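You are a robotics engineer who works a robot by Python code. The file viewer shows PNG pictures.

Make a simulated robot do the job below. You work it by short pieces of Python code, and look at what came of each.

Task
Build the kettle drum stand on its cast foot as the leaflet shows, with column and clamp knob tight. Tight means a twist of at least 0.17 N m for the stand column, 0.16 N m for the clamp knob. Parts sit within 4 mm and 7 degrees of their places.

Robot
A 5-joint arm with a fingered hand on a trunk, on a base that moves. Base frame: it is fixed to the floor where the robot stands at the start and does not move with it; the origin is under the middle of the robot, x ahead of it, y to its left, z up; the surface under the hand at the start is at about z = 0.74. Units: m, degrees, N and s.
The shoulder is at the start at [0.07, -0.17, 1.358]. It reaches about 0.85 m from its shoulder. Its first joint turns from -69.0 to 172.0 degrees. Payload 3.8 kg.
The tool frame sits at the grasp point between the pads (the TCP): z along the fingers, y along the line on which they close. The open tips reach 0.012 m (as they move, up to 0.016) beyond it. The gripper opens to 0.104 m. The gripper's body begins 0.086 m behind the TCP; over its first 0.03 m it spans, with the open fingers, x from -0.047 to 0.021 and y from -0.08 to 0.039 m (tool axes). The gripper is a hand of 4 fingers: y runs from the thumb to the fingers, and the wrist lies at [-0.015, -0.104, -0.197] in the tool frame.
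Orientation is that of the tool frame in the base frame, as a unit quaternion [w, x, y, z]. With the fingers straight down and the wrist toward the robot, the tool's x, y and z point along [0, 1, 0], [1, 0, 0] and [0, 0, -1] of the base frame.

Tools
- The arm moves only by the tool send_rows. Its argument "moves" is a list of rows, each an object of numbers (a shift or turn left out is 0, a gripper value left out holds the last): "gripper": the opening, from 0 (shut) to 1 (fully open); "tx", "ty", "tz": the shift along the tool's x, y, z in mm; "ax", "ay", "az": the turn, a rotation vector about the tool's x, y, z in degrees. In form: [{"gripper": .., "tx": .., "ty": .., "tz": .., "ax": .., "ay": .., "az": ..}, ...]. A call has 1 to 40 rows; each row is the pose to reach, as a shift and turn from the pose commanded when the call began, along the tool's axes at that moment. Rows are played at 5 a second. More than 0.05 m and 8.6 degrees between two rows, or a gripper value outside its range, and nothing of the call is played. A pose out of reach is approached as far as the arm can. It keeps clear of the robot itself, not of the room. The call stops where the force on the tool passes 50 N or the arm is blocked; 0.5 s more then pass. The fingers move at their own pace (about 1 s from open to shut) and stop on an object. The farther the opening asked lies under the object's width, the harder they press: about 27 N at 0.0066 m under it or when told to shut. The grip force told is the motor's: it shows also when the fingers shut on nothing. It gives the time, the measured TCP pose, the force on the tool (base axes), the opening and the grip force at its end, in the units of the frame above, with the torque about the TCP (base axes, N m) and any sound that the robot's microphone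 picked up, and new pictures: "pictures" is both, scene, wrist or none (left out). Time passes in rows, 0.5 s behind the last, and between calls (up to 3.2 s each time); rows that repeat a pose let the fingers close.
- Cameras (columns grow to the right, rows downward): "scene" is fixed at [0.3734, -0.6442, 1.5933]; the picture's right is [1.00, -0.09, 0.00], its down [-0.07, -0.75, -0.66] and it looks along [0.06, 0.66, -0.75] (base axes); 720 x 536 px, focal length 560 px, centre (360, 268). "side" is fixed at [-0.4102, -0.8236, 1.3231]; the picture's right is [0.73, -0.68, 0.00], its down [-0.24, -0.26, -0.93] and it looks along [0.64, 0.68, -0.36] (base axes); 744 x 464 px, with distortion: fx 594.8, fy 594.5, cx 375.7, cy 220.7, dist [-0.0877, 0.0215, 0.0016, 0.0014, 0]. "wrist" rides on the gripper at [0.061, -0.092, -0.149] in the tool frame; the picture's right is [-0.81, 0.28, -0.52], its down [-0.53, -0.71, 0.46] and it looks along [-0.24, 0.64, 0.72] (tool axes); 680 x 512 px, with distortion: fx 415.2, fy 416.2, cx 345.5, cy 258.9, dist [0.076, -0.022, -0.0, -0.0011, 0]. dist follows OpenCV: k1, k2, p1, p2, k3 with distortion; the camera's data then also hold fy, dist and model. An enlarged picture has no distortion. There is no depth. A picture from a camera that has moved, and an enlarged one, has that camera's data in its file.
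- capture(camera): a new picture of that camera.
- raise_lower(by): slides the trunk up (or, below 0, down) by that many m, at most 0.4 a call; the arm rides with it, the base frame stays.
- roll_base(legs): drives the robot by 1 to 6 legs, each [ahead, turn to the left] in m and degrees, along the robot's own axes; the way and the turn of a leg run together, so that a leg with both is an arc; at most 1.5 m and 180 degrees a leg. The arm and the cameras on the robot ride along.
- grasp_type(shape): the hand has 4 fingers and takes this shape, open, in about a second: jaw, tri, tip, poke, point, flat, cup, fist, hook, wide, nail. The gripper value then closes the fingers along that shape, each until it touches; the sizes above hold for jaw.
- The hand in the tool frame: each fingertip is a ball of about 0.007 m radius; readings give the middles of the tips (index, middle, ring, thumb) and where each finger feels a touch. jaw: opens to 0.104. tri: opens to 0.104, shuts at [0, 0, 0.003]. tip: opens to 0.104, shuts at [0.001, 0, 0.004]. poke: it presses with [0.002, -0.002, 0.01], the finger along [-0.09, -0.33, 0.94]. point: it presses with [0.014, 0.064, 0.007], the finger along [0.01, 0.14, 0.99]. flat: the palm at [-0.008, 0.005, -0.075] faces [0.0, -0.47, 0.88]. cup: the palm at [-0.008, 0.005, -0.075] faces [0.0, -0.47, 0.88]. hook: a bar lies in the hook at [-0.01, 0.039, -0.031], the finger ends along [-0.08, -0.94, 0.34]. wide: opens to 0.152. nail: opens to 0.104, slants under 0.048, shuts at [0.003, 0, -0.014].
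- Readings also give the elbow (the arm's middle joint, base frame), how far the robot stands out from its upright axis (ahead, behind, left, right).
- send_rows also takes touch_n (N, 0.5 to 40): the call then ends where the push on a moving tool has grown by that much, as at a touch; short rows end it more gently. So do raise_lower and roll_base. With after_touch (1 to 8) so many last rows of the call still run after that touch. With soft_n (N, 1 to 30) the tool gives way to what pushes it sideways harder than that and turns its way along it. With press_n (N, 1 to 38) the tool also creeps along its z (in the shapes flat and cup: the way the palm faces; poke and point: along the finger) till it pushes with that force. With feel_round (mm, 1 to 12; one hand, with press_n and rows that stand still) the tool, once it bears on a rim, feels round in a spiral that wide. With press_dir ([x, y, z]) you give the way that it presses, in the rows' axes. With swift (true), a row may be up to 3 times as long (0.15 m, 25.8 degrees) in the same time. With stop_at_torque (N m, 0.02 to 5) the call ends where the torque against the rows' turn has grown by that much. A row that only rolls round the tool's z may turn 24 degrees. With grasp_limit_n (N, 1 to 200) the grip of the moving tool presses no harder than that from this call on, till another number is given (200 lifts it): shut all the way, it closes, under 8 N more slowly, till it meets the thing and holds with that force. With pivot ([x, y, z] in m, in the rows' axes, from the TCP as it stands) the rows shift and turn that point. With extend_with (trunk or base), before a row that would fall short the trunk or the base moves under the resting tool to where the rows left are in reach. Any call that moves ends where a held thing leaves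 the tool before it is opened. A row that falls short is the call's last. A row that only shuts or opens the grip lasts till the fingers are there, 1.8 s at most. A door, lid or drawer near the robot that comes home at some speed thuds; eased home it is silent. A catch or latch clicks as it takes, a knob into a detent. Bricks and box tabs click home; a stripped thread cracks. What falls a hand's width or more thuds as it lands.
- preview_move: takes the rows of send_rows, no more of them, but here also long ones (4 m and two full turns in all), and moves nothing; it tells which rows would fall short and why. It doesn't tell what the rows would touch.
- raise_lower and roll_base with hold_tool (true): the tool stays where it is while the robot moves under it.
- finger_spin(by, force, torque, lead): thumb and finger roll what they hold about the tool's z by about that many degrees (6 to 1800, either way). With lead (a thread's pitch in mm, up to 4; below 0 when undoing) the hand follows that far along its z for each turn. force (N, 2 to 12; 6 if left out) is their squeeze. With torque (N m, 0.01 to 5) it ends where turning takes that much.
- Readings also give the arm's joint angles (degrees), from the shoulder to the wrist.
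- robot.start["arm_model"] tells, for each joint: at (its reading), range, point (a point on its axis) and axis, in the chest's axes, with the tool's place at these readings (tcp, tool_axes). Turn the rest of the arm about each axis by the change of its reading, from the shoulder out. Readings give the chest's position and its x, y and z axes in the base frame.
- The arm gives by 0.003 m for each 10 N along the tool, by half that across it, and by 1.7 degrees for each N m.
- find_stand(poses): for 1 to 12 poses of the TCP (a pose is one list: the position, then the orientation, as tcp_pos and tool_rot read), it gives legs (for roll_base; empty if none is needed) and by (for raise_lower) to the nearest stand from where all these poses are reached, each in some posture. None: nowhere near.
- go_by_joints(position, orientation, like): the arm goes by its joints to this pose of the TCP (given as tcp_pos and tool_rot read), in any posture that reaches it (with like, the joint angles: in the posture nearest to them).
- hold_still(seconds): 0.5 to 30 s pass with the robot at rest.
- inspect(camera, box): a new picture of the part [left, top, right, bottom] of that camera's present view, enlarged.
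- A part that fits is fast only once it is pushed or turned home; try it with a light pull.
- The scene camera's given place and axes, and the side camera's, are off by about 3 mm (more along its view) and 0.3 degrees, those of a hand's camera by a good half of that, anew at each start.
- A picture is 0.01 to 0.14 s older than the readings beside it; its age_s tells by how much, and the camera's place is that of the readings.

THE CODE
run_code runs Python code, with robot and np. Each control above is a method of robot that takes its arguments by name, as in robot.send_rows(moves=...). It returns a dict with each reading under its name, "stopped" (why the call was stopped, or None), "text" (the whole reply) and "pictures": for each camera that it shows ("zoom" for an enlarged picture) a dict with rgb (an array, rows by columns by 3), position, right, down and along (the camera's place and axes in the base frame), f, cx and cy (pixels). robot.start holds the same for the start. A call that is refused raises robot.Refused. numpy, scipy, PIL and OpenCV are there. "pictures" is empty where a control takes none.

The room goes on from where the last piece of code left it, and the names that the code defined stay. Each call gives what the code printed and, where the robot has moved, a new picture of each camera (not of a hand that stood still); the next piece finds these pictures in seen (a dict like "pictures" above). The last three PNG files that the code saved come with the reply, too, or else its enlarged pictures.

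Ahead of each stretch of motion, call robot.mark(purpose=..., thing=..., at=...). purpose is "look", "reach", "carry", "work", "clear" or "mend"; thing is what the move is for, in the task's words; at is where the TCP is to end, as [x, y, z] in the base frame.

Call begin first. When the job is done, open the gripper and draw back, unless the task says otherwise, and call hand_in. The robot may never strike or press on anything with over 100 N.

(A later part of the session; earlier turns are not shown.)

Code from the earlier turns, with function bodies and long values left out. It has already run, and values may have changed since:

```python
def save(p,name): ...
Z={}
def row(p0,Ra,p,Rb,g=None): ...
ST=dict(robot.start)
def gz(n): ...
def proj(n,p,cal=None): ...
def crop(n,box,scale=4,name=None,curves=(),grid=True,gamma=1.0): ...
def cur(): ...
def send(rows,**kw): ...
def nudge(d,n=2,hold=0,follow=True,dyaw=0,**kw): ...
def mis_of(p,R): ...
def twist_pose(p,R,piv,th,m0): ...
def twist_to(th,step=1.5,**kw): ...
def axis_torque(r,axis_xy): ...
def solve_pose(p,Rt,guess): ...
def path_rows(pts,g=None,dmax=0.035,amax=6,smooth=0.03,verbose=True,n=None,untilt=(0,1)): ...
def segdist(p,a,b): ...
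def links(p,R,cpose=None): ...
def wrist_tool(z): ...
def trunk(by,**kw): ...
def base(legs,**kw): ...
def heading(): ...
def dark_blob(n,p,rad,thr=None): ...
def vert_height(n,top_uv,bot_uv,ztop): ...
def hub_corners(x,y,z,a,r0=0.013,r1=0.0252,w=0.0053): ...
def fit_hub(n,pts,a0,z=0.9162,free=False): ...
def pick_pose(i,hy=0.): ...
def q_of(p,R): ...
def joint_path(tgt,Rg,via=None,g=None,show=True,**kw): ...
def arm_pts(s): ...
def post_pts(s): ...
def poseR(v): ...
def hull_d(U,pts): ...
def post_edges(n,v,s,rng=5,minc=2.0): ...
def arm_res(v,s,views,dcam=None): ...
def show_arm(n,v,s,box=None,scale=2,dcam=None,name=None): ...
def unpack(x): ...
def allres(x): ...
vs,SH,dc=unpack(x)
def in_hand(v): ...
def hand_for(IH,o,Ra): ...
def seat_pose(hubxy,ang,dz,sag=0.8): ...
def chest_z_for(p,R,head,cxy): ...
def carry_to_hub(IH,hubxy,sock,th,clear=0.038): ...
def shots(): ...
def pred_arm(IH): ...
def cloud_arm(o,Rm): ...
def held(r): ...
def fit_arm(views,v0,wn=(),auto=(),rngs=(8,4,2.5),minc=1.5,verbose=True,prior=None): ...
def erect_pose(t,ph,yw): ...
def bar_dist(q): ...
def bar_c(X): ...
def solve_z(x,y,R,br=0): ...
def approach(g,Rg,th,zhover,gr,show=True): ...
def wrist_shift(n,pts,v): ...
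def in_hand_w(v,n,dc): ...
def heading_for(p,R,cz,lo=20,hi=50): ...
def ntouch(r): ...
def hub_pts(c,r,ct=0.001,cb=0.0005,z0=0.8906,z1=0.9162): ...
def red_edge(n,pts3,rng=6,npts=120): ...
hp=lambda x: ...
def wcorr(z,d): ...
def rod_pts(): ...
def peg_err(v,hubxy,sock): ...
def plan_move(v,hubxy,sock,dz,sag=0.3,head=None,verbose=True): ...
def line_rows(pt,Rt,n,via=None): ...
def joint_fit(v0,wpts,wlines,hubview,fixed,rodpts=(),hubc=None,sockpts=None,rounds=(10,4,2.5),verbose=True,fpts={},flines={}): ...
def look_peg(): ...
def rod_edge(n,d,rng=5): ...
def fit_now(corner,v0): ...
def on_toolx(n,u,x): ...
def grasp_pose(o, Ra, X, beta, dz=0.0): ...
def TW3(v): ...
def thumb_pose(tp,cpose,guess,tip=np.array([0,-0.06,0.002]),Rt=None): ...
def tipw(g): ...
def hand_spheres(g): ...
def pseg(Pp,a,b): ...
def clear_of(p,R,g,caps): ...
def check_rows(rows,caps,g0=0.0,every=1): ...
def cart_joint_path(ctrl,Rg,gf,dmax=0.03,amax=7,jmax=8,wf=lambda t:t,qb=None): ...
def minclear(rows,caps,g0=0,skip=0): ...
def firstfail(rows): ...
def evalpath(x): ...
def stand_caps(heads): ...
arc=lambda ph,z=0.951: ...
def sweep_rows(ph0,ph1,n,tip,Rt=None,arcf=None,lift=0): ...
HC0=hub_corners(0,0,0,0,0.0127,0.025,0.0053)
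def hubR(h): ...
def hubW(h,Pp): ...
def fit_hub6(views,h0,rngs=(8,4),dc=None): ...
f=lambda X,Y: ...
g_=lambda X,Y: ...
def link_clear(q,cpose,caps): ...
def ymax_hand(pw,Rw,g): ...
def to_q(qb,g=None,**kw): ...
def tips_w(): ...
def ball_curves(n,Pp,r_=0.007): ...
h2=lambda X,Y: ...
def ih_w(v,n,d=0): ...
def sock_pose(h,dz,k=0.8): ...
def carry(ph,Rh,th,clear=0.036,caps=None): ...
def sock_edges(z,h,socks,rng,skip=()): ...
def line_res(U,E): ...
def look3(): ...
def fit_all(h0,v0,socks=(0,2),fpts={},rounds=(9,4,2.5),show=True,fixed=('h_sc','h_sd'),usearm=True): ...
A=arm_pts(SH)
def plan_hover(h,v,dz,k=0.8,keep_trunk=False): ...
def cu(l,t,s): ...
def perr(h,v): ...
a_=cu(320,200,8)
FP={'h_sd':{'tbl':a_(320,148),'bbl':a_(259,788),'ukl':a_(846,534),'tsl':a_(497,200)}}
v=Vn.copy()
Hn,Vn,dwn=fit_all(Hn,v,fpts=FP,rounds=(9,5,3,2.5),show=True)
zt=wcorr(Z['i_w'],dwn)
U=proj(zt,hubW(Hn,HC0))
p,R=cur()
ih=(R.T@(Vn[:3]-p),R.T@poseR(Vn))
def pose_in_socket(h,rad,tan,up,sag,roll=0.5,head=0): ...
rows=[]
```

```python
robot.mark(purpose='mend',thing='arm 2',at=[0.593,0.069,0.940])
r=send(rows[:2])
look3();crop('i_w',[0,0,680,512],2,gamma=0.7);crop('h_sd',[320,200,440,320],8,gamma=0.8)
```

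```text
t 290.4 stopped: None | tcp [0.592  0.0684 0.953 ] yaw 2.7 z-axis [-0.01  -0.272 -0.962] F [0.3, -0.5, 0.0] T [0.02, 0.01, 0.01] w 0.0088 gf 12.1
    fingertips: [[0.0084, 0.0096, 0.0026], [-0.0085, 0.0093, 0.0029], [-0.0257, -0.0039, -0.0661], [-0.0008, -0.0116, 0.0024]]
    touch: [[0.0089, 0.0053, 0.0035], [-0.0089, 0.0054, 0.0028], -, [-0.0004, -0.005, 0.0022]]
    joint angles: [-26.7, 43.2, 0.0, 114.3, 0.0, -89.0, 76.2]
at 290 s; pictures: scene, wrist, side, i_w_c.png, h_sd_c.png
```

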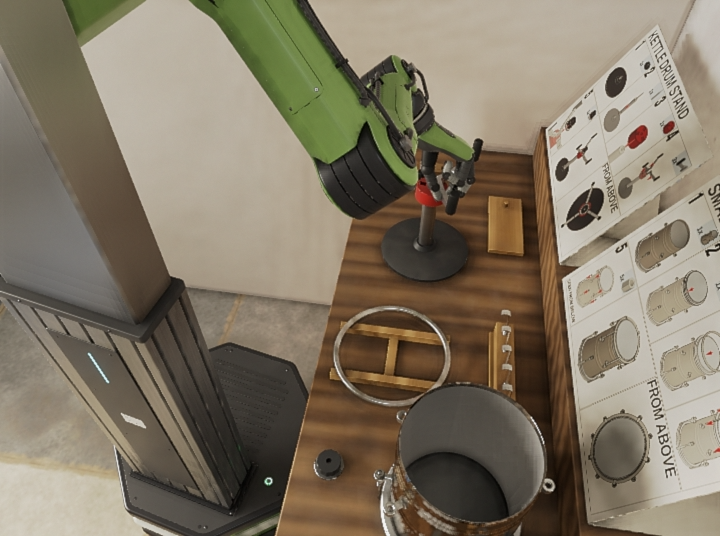

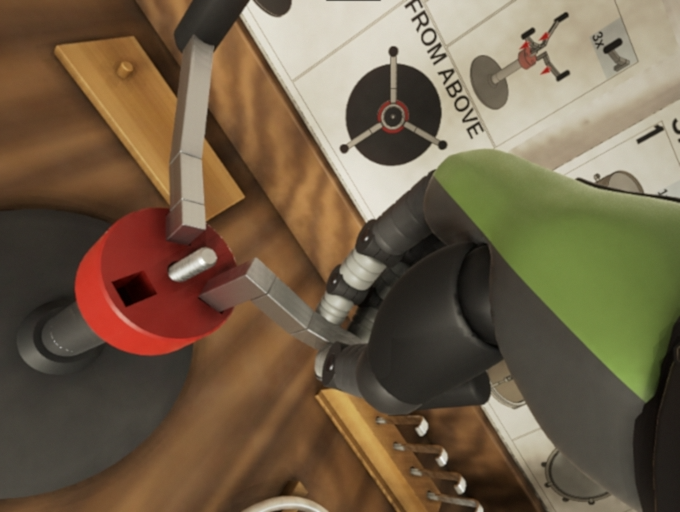

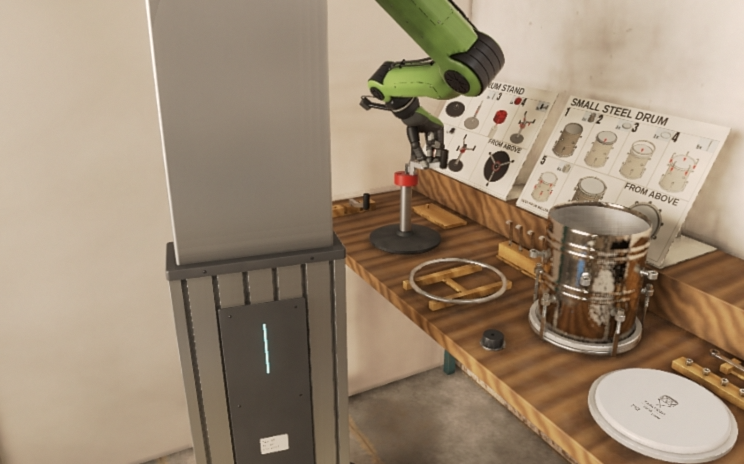

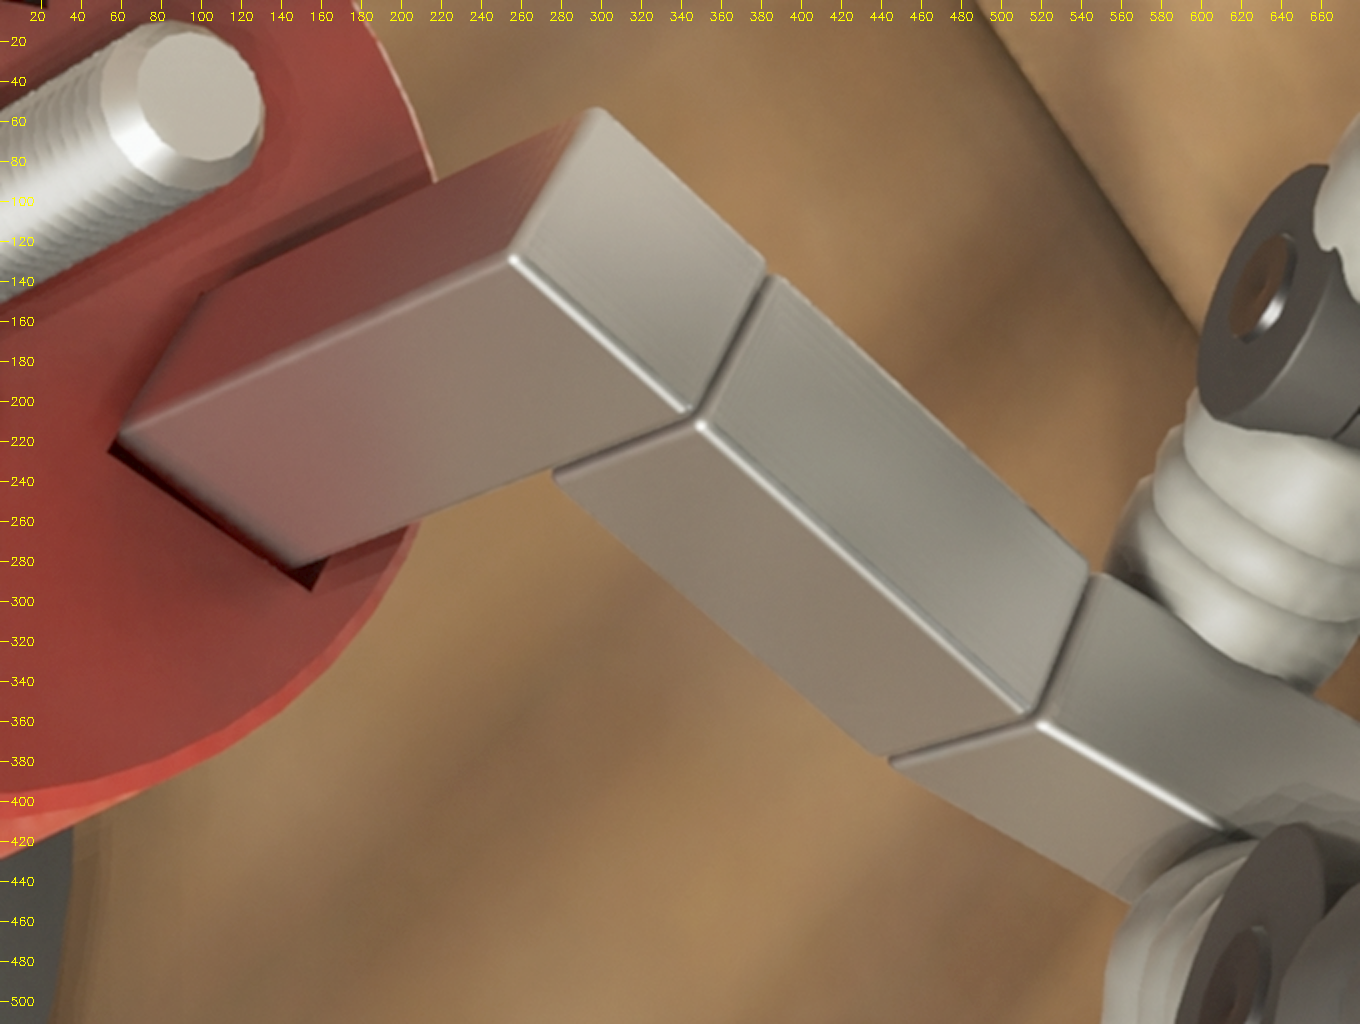

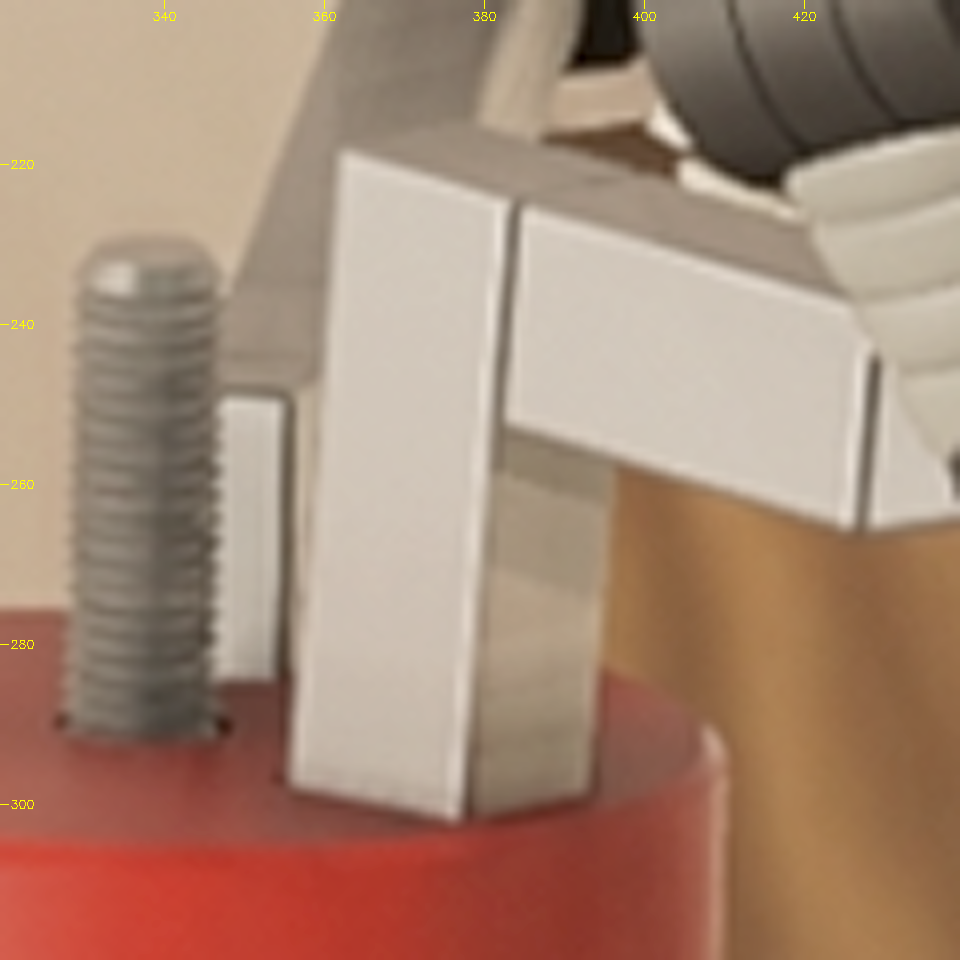

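```python
IW={'pts':{'tbr':h2(596,102),'tbl':h2(509,257),'tsr':h2(771,263),'tsl':h2(694,416),'usl':h2(548,471),'bbl':h2(116,437),'bsl':h2(296,570),'bbr':h2(203,296),'tkr':h2(1094,566),'tkl':h2(1034,716),'ukl':h2(882,760)},
    'lines':[(('ukl','ujl'),h2(1130,903)),(('tkr','tjr'),h2(1358,718)),(('tkl','tjl'),h2(1222,829))]}
FP={'h_sd':{'tbl':a_(339,152),'bbl':a_(289,788),'ukl':a_(860,534),'tsl':a_(516,202)}}
Hn,Vn,dwn=fit_all(Hn,Vn,fpts=FP,rounds=(7,4,3,2.5),show=False);perr(Hn,Vn)
zt=wcorr(Z['i_w'],dwn);U=proj(zt,hubW(Hn,HC0));print(U[:4].round(1),'seen',h2(107,452),h2(311,591),h2(202,292))
print({k:(hubR(Hn).T@(poseR(Vn)@A[k]+Vn[:3]-Hn[:3])*1000).round(2) for k in ('bbl','bbr','bsl','bsr')})
```

```text
hub [0.5889 0.1362 0.9167] -71.76 [-1.83  3.49] | arm [0.5925 0.1162 0.949 ] -74.33 [ 2.21 -2.83] | wcorr [ 0.11  0.19  0.72  0.32  0.02 -0.05] rms 0.46 {'sk_w': 21, 'rk_w': 54, 'sh_sc': 20, 'rh_sc': 64, 'ph_sc': 65, 'sh_sd': 3, 'rh_sd': 48, 'ph_sd': 62}
peg end in socket frame (radial, tangential, up) mm [-0.02  0.73 -0.83] angles (heading, sag, roll) [-2.38  3.96  0.72]
peg end - socket mouth, world mm [ 0.68  0.05 -0.87]
[[ 51.9 226.1]
 [151.3 294.1]
 [193.3 213.7]
 [ 98.9 146. ]] seen [ 53.25 225.75] [155.25 295.25] [100.75 145.75]
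{'bbl': array([12.84, -3.85, -0.49]), 'bbr': array([13.25,  5.8 , -0.37]), 'bsl': array([24.4 , -4.33, -1.29]), 'bsr': array([24.81,  5.32, -1.17])}
at 290 s; pictures: none, as the robot has not moved
```

```python
r=trunk(-0.009,touch_n=2)
look3();crop('i_w',[0,0,680,512],1.5,gamma=0.7) if False else save(Z['i_w'],'i_w.png');crop('h_sd',[250,100,600,400],3,gamma=0.8)
```

```text
t 291.4 stopped: the force on the tool changed by as much as was asked; the commanded pose is now the measured one | tcp [0.593  0.0697 0.9487] yaw 2.7 z-axis [-0.01  -0.272 -0.962] F [-0.1, -1.6, 0.4] T [0.03, -0.01, 0.01] w 0.0087 gf 12.3
    fingertips: [[0.0079, 0.0103, 0.003], [-0.0085, 0.0093, 0.0029], [-0.0257, -0.0039, -0.0661], [-0.0008, -0.0116, 0.0024]]
    touch: [[0.0074, 0.005, 0.0027], [-0.0093, 0.005, 0.0034], -, [-0.0004, -0.0059, 0.0032]]
    joint angles: [-26.7, 43.2, 0.0, 114.2, 0.0, -88.9, 76.1]
    stopped: the force on the tool changed by as much as was asked; the commanded pose is now the measured one
at 291 s; pictures: scene, wrist, side, i_w.png, h_sd_c.png
```

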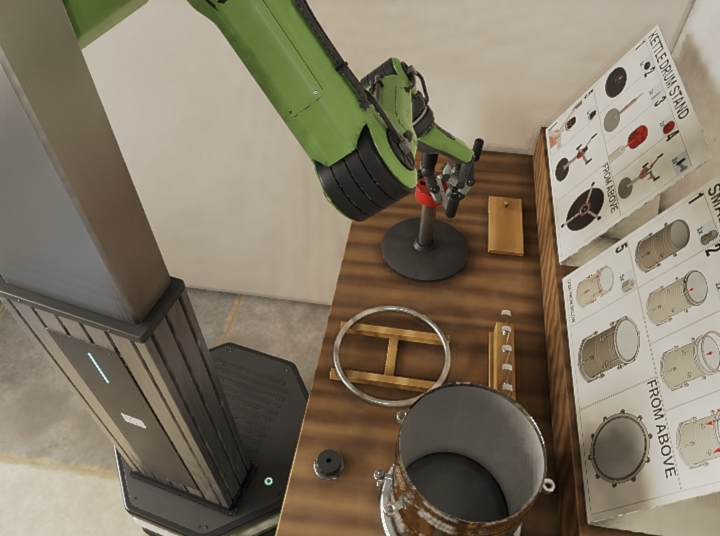

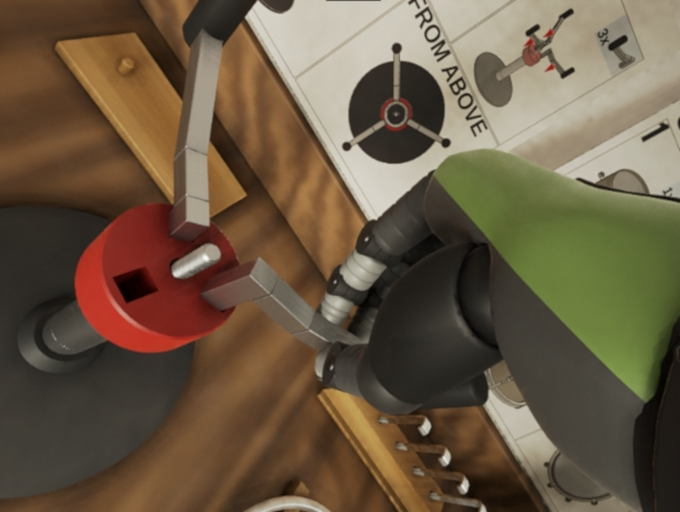

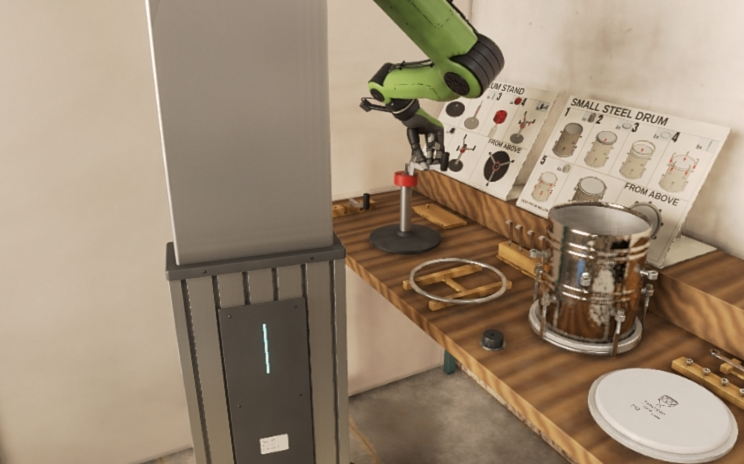

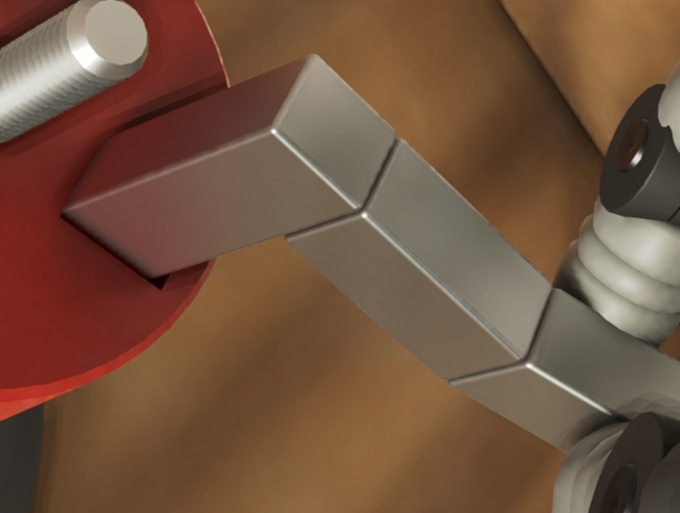

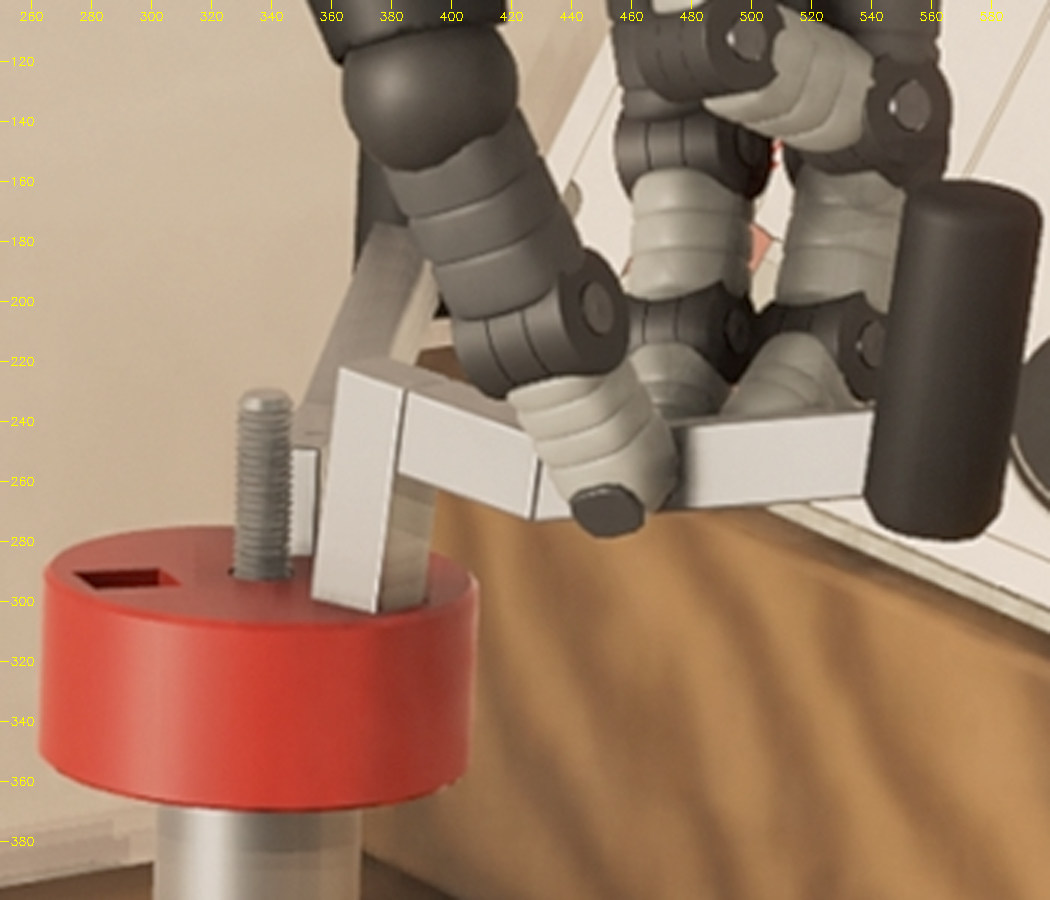

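```python
crop('i_w',[0,0,680,512],2,gamma=0.7);crop('h_sd',[320,200,440,320],8,gamma=0.8)
```

```text
at 291 s; pictures: i_w_c.png, h_sd_c.png
```

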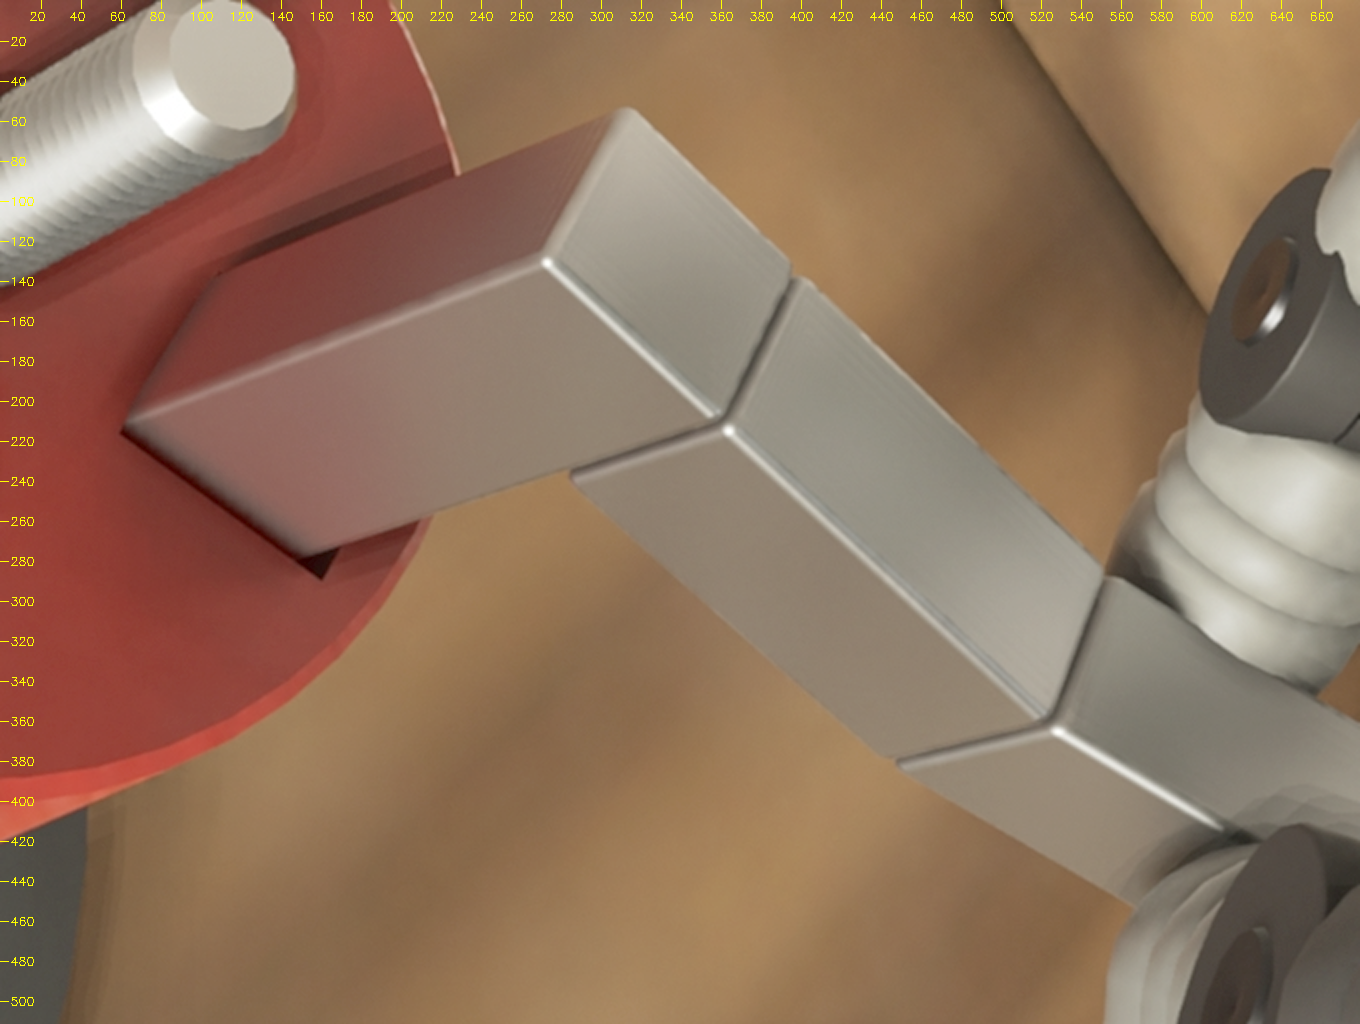

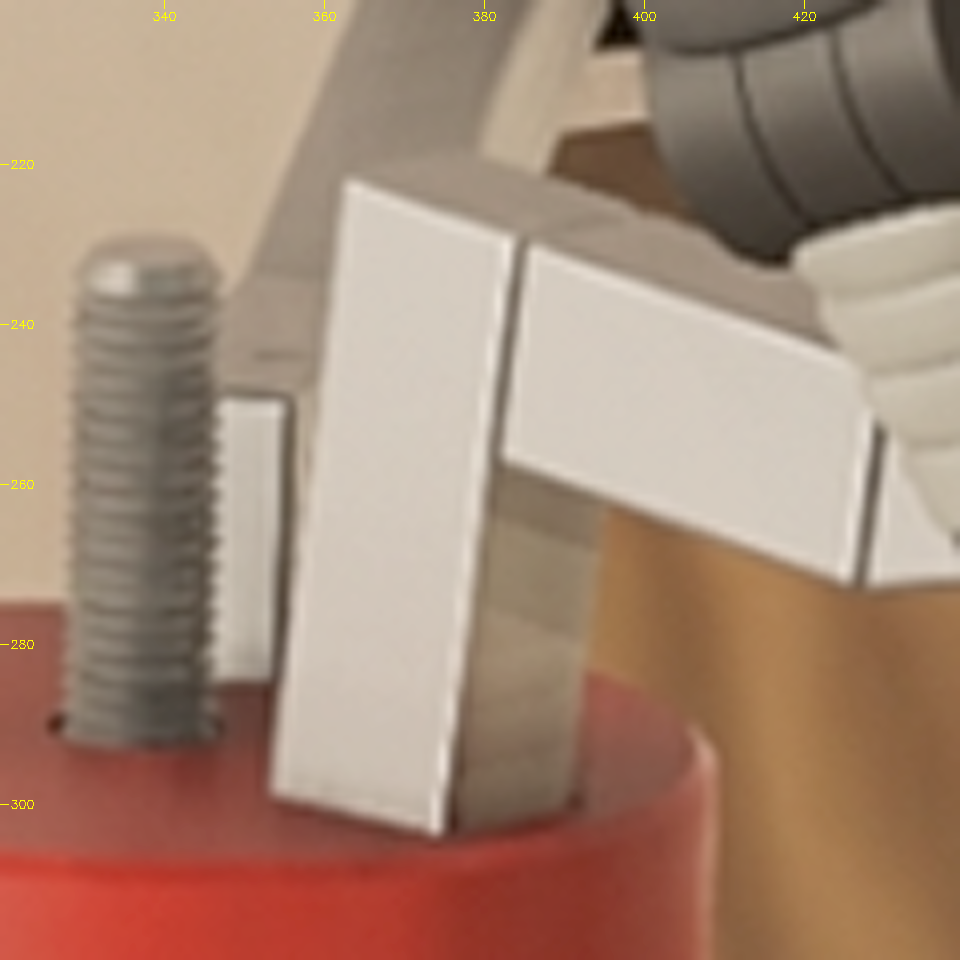

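```python
IW={'pts':{'tbr':h2(627,102),'tbl':h2(542,260),'tsr':h2(797,268),'tsl':h2(722,421),'usl':h2(566,472),'tkr':h2(1106,572),'tkl':h2(1050,723),'ukl':h2(892,762)},
    'lines':[(('ukl','ujl'),h2(1135,908)),(('tkr','tjr'),h2(1358,721)),(('tkl','tjl'),h2(1222,829)),(('tbl','bbl'),h2(135,418)),(('tsl','bsl'),h2(310,557)),(('tbr','bbr'),h2(225,272))]}
FP={'h_sd':{'tbl':a_(343,179),'ukl':a_(859,590),'tsl':a_(522,238)}}
Hn,Vn,dwn=fit_all(Hn,Vn+[0,0,-0.001,0,2,0],fpts=FP,rounds=(7,4,3,2.5),show=False);perr(Hn,Vn)
zt=wcorr(Z['i_w'],dwn);U=proj(zt,hubW(Hn,HC0));print(U[:4].round(1),'seen',h2(120,432),h2(321,580))
print({k:(hubR(Hn).T@(poseR(Vn)@A[k]+Vn[:3]-Hn[:3])*1000).round(2) for k in ('bbl','bbr','bsl','bsr')})
pw,Rw=wrist_tool(zt);T_=((pw+np.array(ST['fingertips'])@Rw.T-Vn[:3])@poseR(Vn));print(T_.round(4),[(t[2]-bar_c(t[0])[2]).round(4) for t in T_[[0,1,3]]])
pt_,Rt_,byz,ph=plan_hover(Hn,Vn,0.003)
```

```text
hub [0.5885 0.1364 0.9167] -72.67 [-0.78  3.05] | arm [0.5918 0.1153 0.9477] -73.58 [ 4.8  -3.14] | wcorr [ 0.21 -0.4   1.67  0.28  0.06 -0.06] rms 0.35 {'sk_w': 16, 'rk_w': 51, 'sh_sc': 18, 'rh_sc': 65, 'ph_sc': 70, 'sh_sd': 5, 'rh_sd': 43, 'ph_sd': 67}
peg end in socket frame (radial, tangential, up) mm [-0.37  0.53 -1.7 ] angles (heading, sag, roll) [-0.63  5.46 -0.05]
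peg end - socket mouth, world mm [ 0.42  0.38 -1.74]
[[ 58.3 217. ]
 [156.9 288.7]
 [201.3 208. ]
 [107.8 136.7]] seen [ 59.75 215.75] [160.25 289.75]
{'bbl': array([12.66, -4.23, -1.15]), 'bbr': array([12.76,  5.42, -1.16]), 'bsl': array([24.2 , -4.36, -2.25]), 'bsr': array([24.3 ,  5.3 , -2.26])}
[[ 0.038   0.0091 -0.0009]
 [ 0.0533  0.008   0.0048]
 [ 0.0455 -0.0077  0.075 ]
 [ 0.046  -0.0129  0.0019]] [np.float64(0.0016), np.float64(0.0019), np.float64(0.0016)]
arm shift [-0.3  3.1 38.1] rot [-5.26 -0.91  0.9 ] then trunk -0.029 mis if no trunk -4.52
at 291 s; pictures: none, as the robot has not moved
```

```python
p,R=cur()
r=send([row(p,R,p+[-0.0003,-0.0008,0],R,0.0)],grasp_limit_n=16)
r=trunk(-0.007,touch_n=2.5)
look3();save(Z['i_w'],'i_w.png');crop('h_sd',[250,100,600,400],3,gamma=0.8)
```

```text
t 292.1 stopped: None | tcp [0.5915 0.0679 0.9499] yaw 2.7 z-axis [-0.01  -0.272 -0.962] F [0.1, -0.3, -0.2] T [0.04, 0.01, 0.0] w 0.0072 gf 16.2
    fingertips: [[0.0085, 0.0091, 0.0039], [-0.0095, 0.0098, 0.0032], [-0.0257, -0.0039, -0.0661], [0.0002, -0.0107, 0.002]]
    touch: [[0.0088, 0.0057, 0.0042], [-0.0098, 0.0036, 0.0041], -, [0.0012, -0.0059, 0.0036]]
    joint angles: [-27.0, 43.2, 0.0, 114.4, 0.0, -88.9, 76.3]
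t 293.1 stopped: None | tcp [0.5918 0.0676 0.9432] yaw 2.8 z-axis [-0.01  -0.269 -0.963] F [-0.8, 0.2, 0.8] T [0.07, 0.02, -0.01] w 0.0072 gf 15.9
    fingertips: [[0.0083, 0.0091, 0.004], [-0.0095, 0.0098, 0.0032], [-0.0257, -0.0039, -0.0661], [-0.0005, -0.0106, 0.002]]
    touch: [[0.0086, 0.0043, 0.0045], [-0.0088, 0.0042, 0.0026], -, [0.0003, -0.0063, 0.0033]]
    joint angles: [-26.9, 43.0, 0.0, 114.0, 0.0, -88.5, 76.2]
at 293 s; pictures: scene, wrist, side, i_w.png, h_sd_c.png
```

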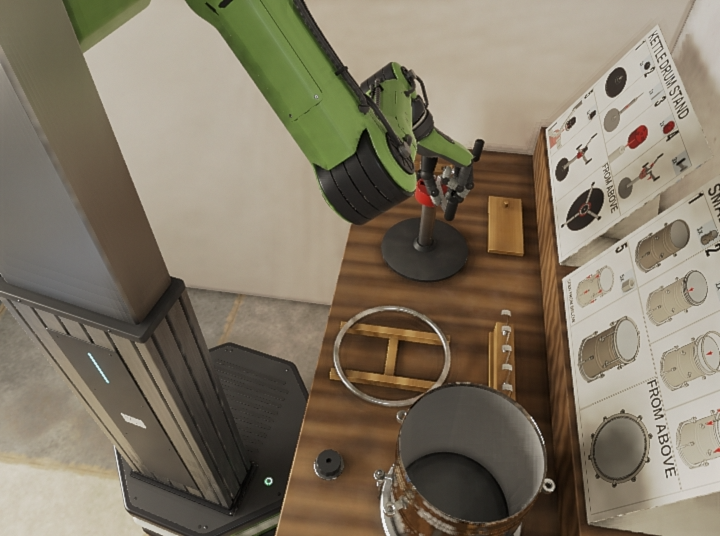

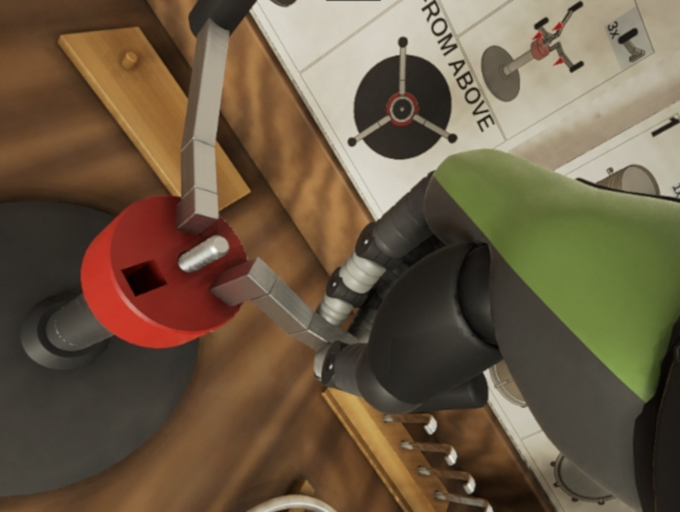

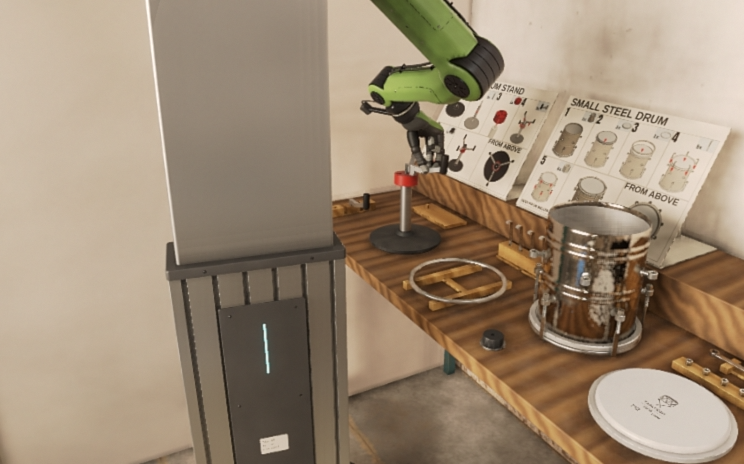

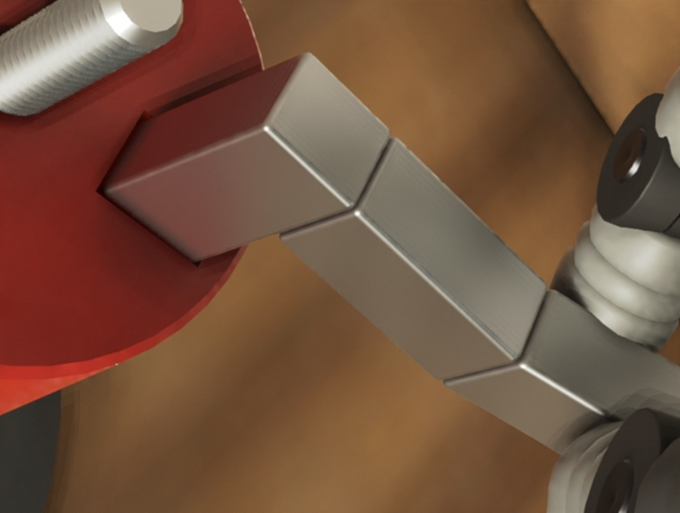

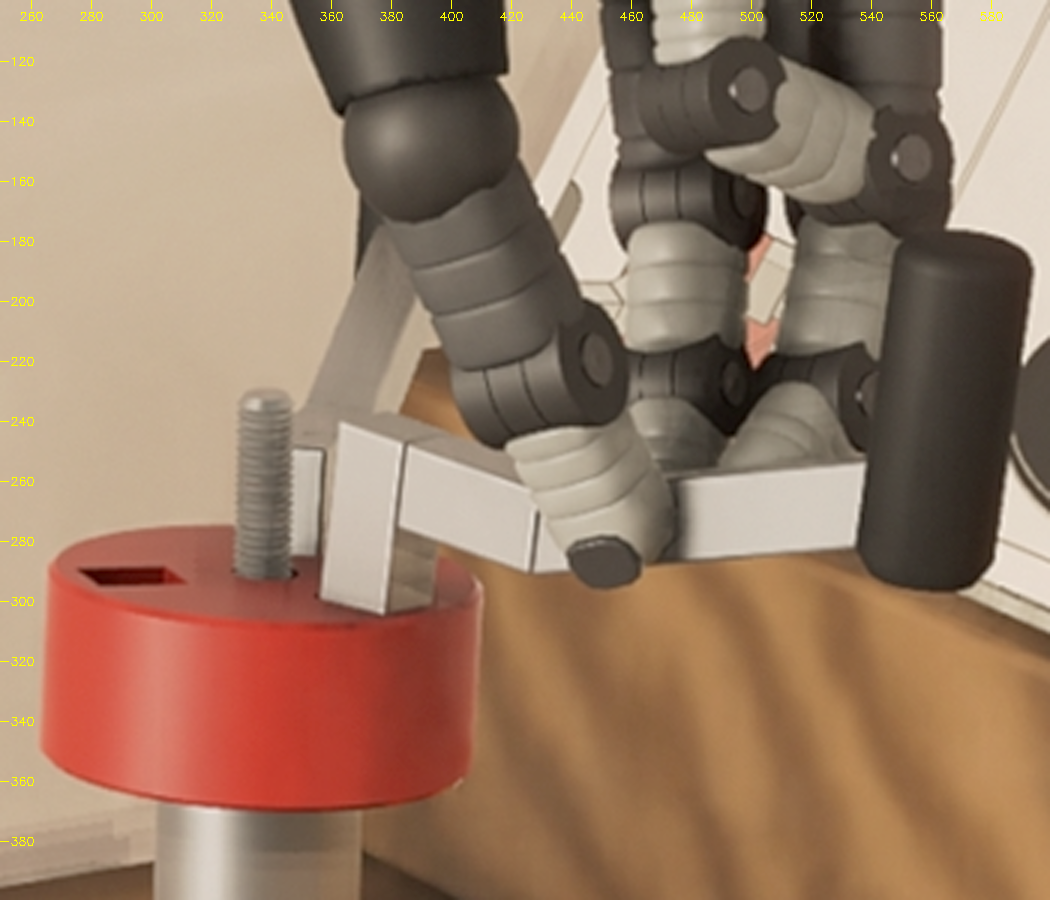

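```python
r=trunk(-0.012,touch_n=3)
look3();save(Z['i_w'],'i_w.png');crop('h_sd',[250,130,620,400],3,gamma=0.8)
```

```text
t 294.4 stopped: None | tcp [0.5927 0.0686 0.931 ] yaw 2.7 z-axis [-0.007 -0.269 -0.963] F [-0.3, -1.3, 0.9] T [0.02, 0.03, 0.03] w 0.0072 gf 16.3
    fingertips: [[0.0083, 0.0091, 0.004], [-0.0095, 0.0098, 0.0032], [-0.0257, -0.0039, -0.0661], [-0.0005, -0.0106, 0.002]]
    touch: [[0.0077, 0.0039, 0.0039], [-0.0086, 0.0041, 0.0032], -, [-0.0003, -0.0056, 0.003]]
    joint angles: [-27.0, 43.3, 0.0, 114.5, 0.0, -88.9, 76.3]
at 294 s; pictures: scene, wrist, side, i_w.png, h_sd_c.png
```

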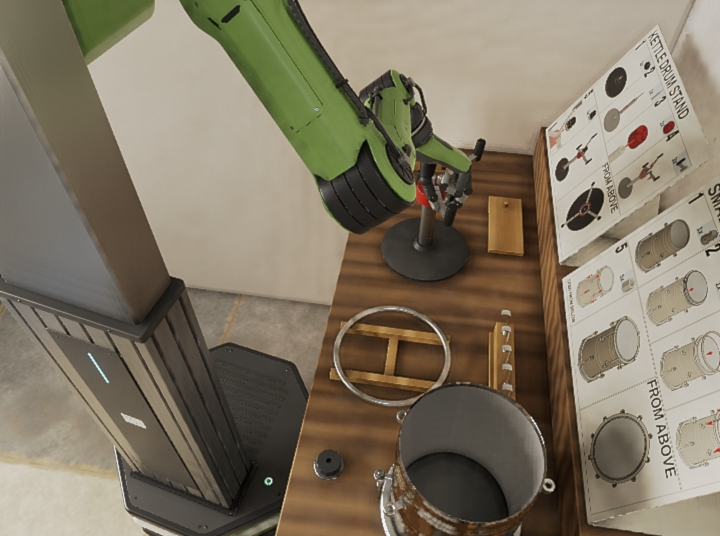

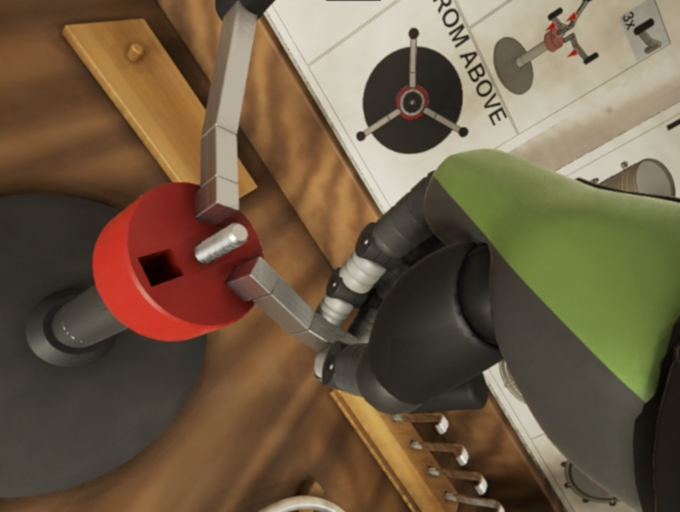

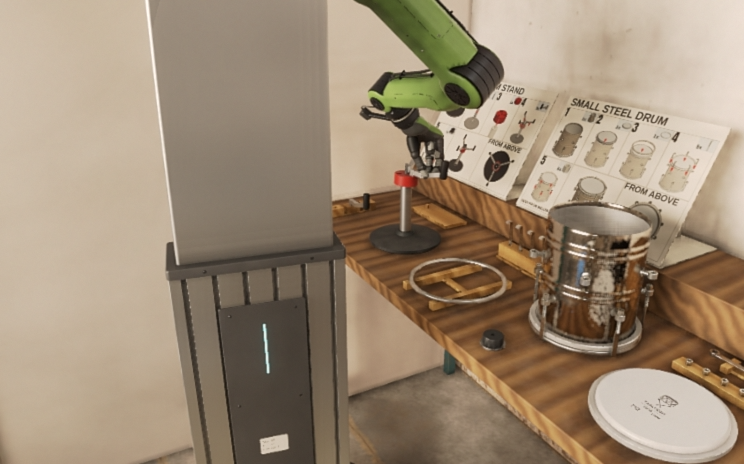

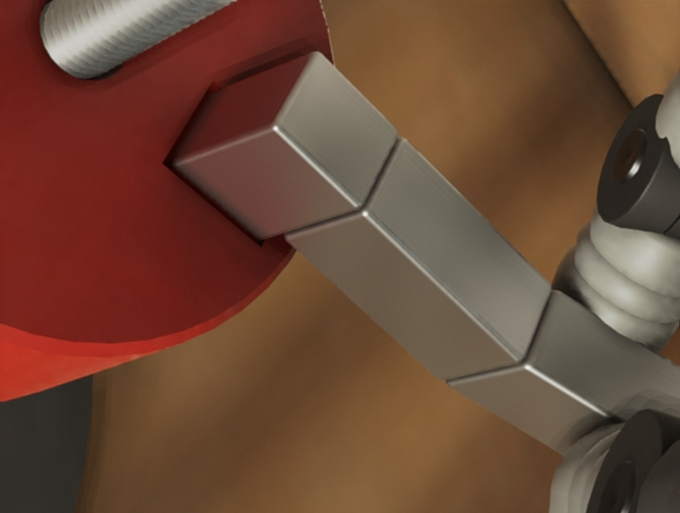

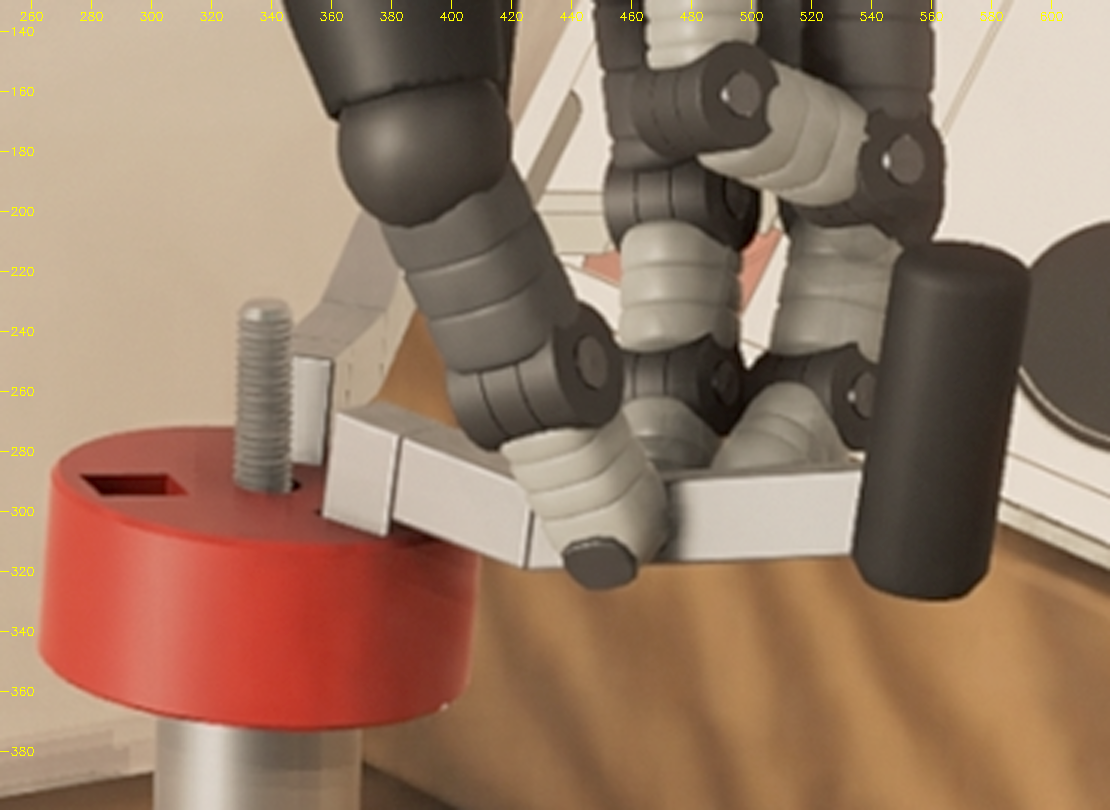

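```python
IW={'pts':{'tbr':(316.5,50),'tbl':(273.5,127.5),'tsr':(400,134),'tsl':(362,210),'usl':(284,235),'tkr':(554,287),'tkl':(525,361),'ukl':(446,381)},
    'lines':[(('ukl','ujl'),(562,455)),(('tkl','tjl'),(607,414)),(('tbl','bbl'),(178,162))]}
h=Hn.copy();h[4]=2.0
Hn,Vn,dwn=fit_all(h,Vn+[0,0,-0.019,0,0.5,0],socks=(2,),rounds=(10,6,3,2.5),show=True);perr(Hn,Vn);
```

```text
hub [0.5887 0.1354 0.9167] -73.55 [2.61 2.9 ] | arm [0.5906 0.1144 0.9291] -74.19 [ 5.12 -2.87] | wcorr [ 1.33  0.23  1.01  0.3  -0.04 -0.1 ] rms 0.44 {'sk_w': 16, 'rk_w': 50, 'sh_sc': 4, 'rh_sc': 33, 'ph_sc': 44, 'sh_sd': 11, 'rh_sd': 48, 'ph_sd': 67}
peg end in socket frame (radial, tangential, up) mm [  0.19   0.46 -19.27] angles (heading, sag, roll) [-0.46  2.42 -0.03]
peg end - socket mouth, world mm [ -0.5    0.71 -19.26]
at 294 s; pictures: k_w2_c.png, h_sc_c.png, h_sd_c.png
```

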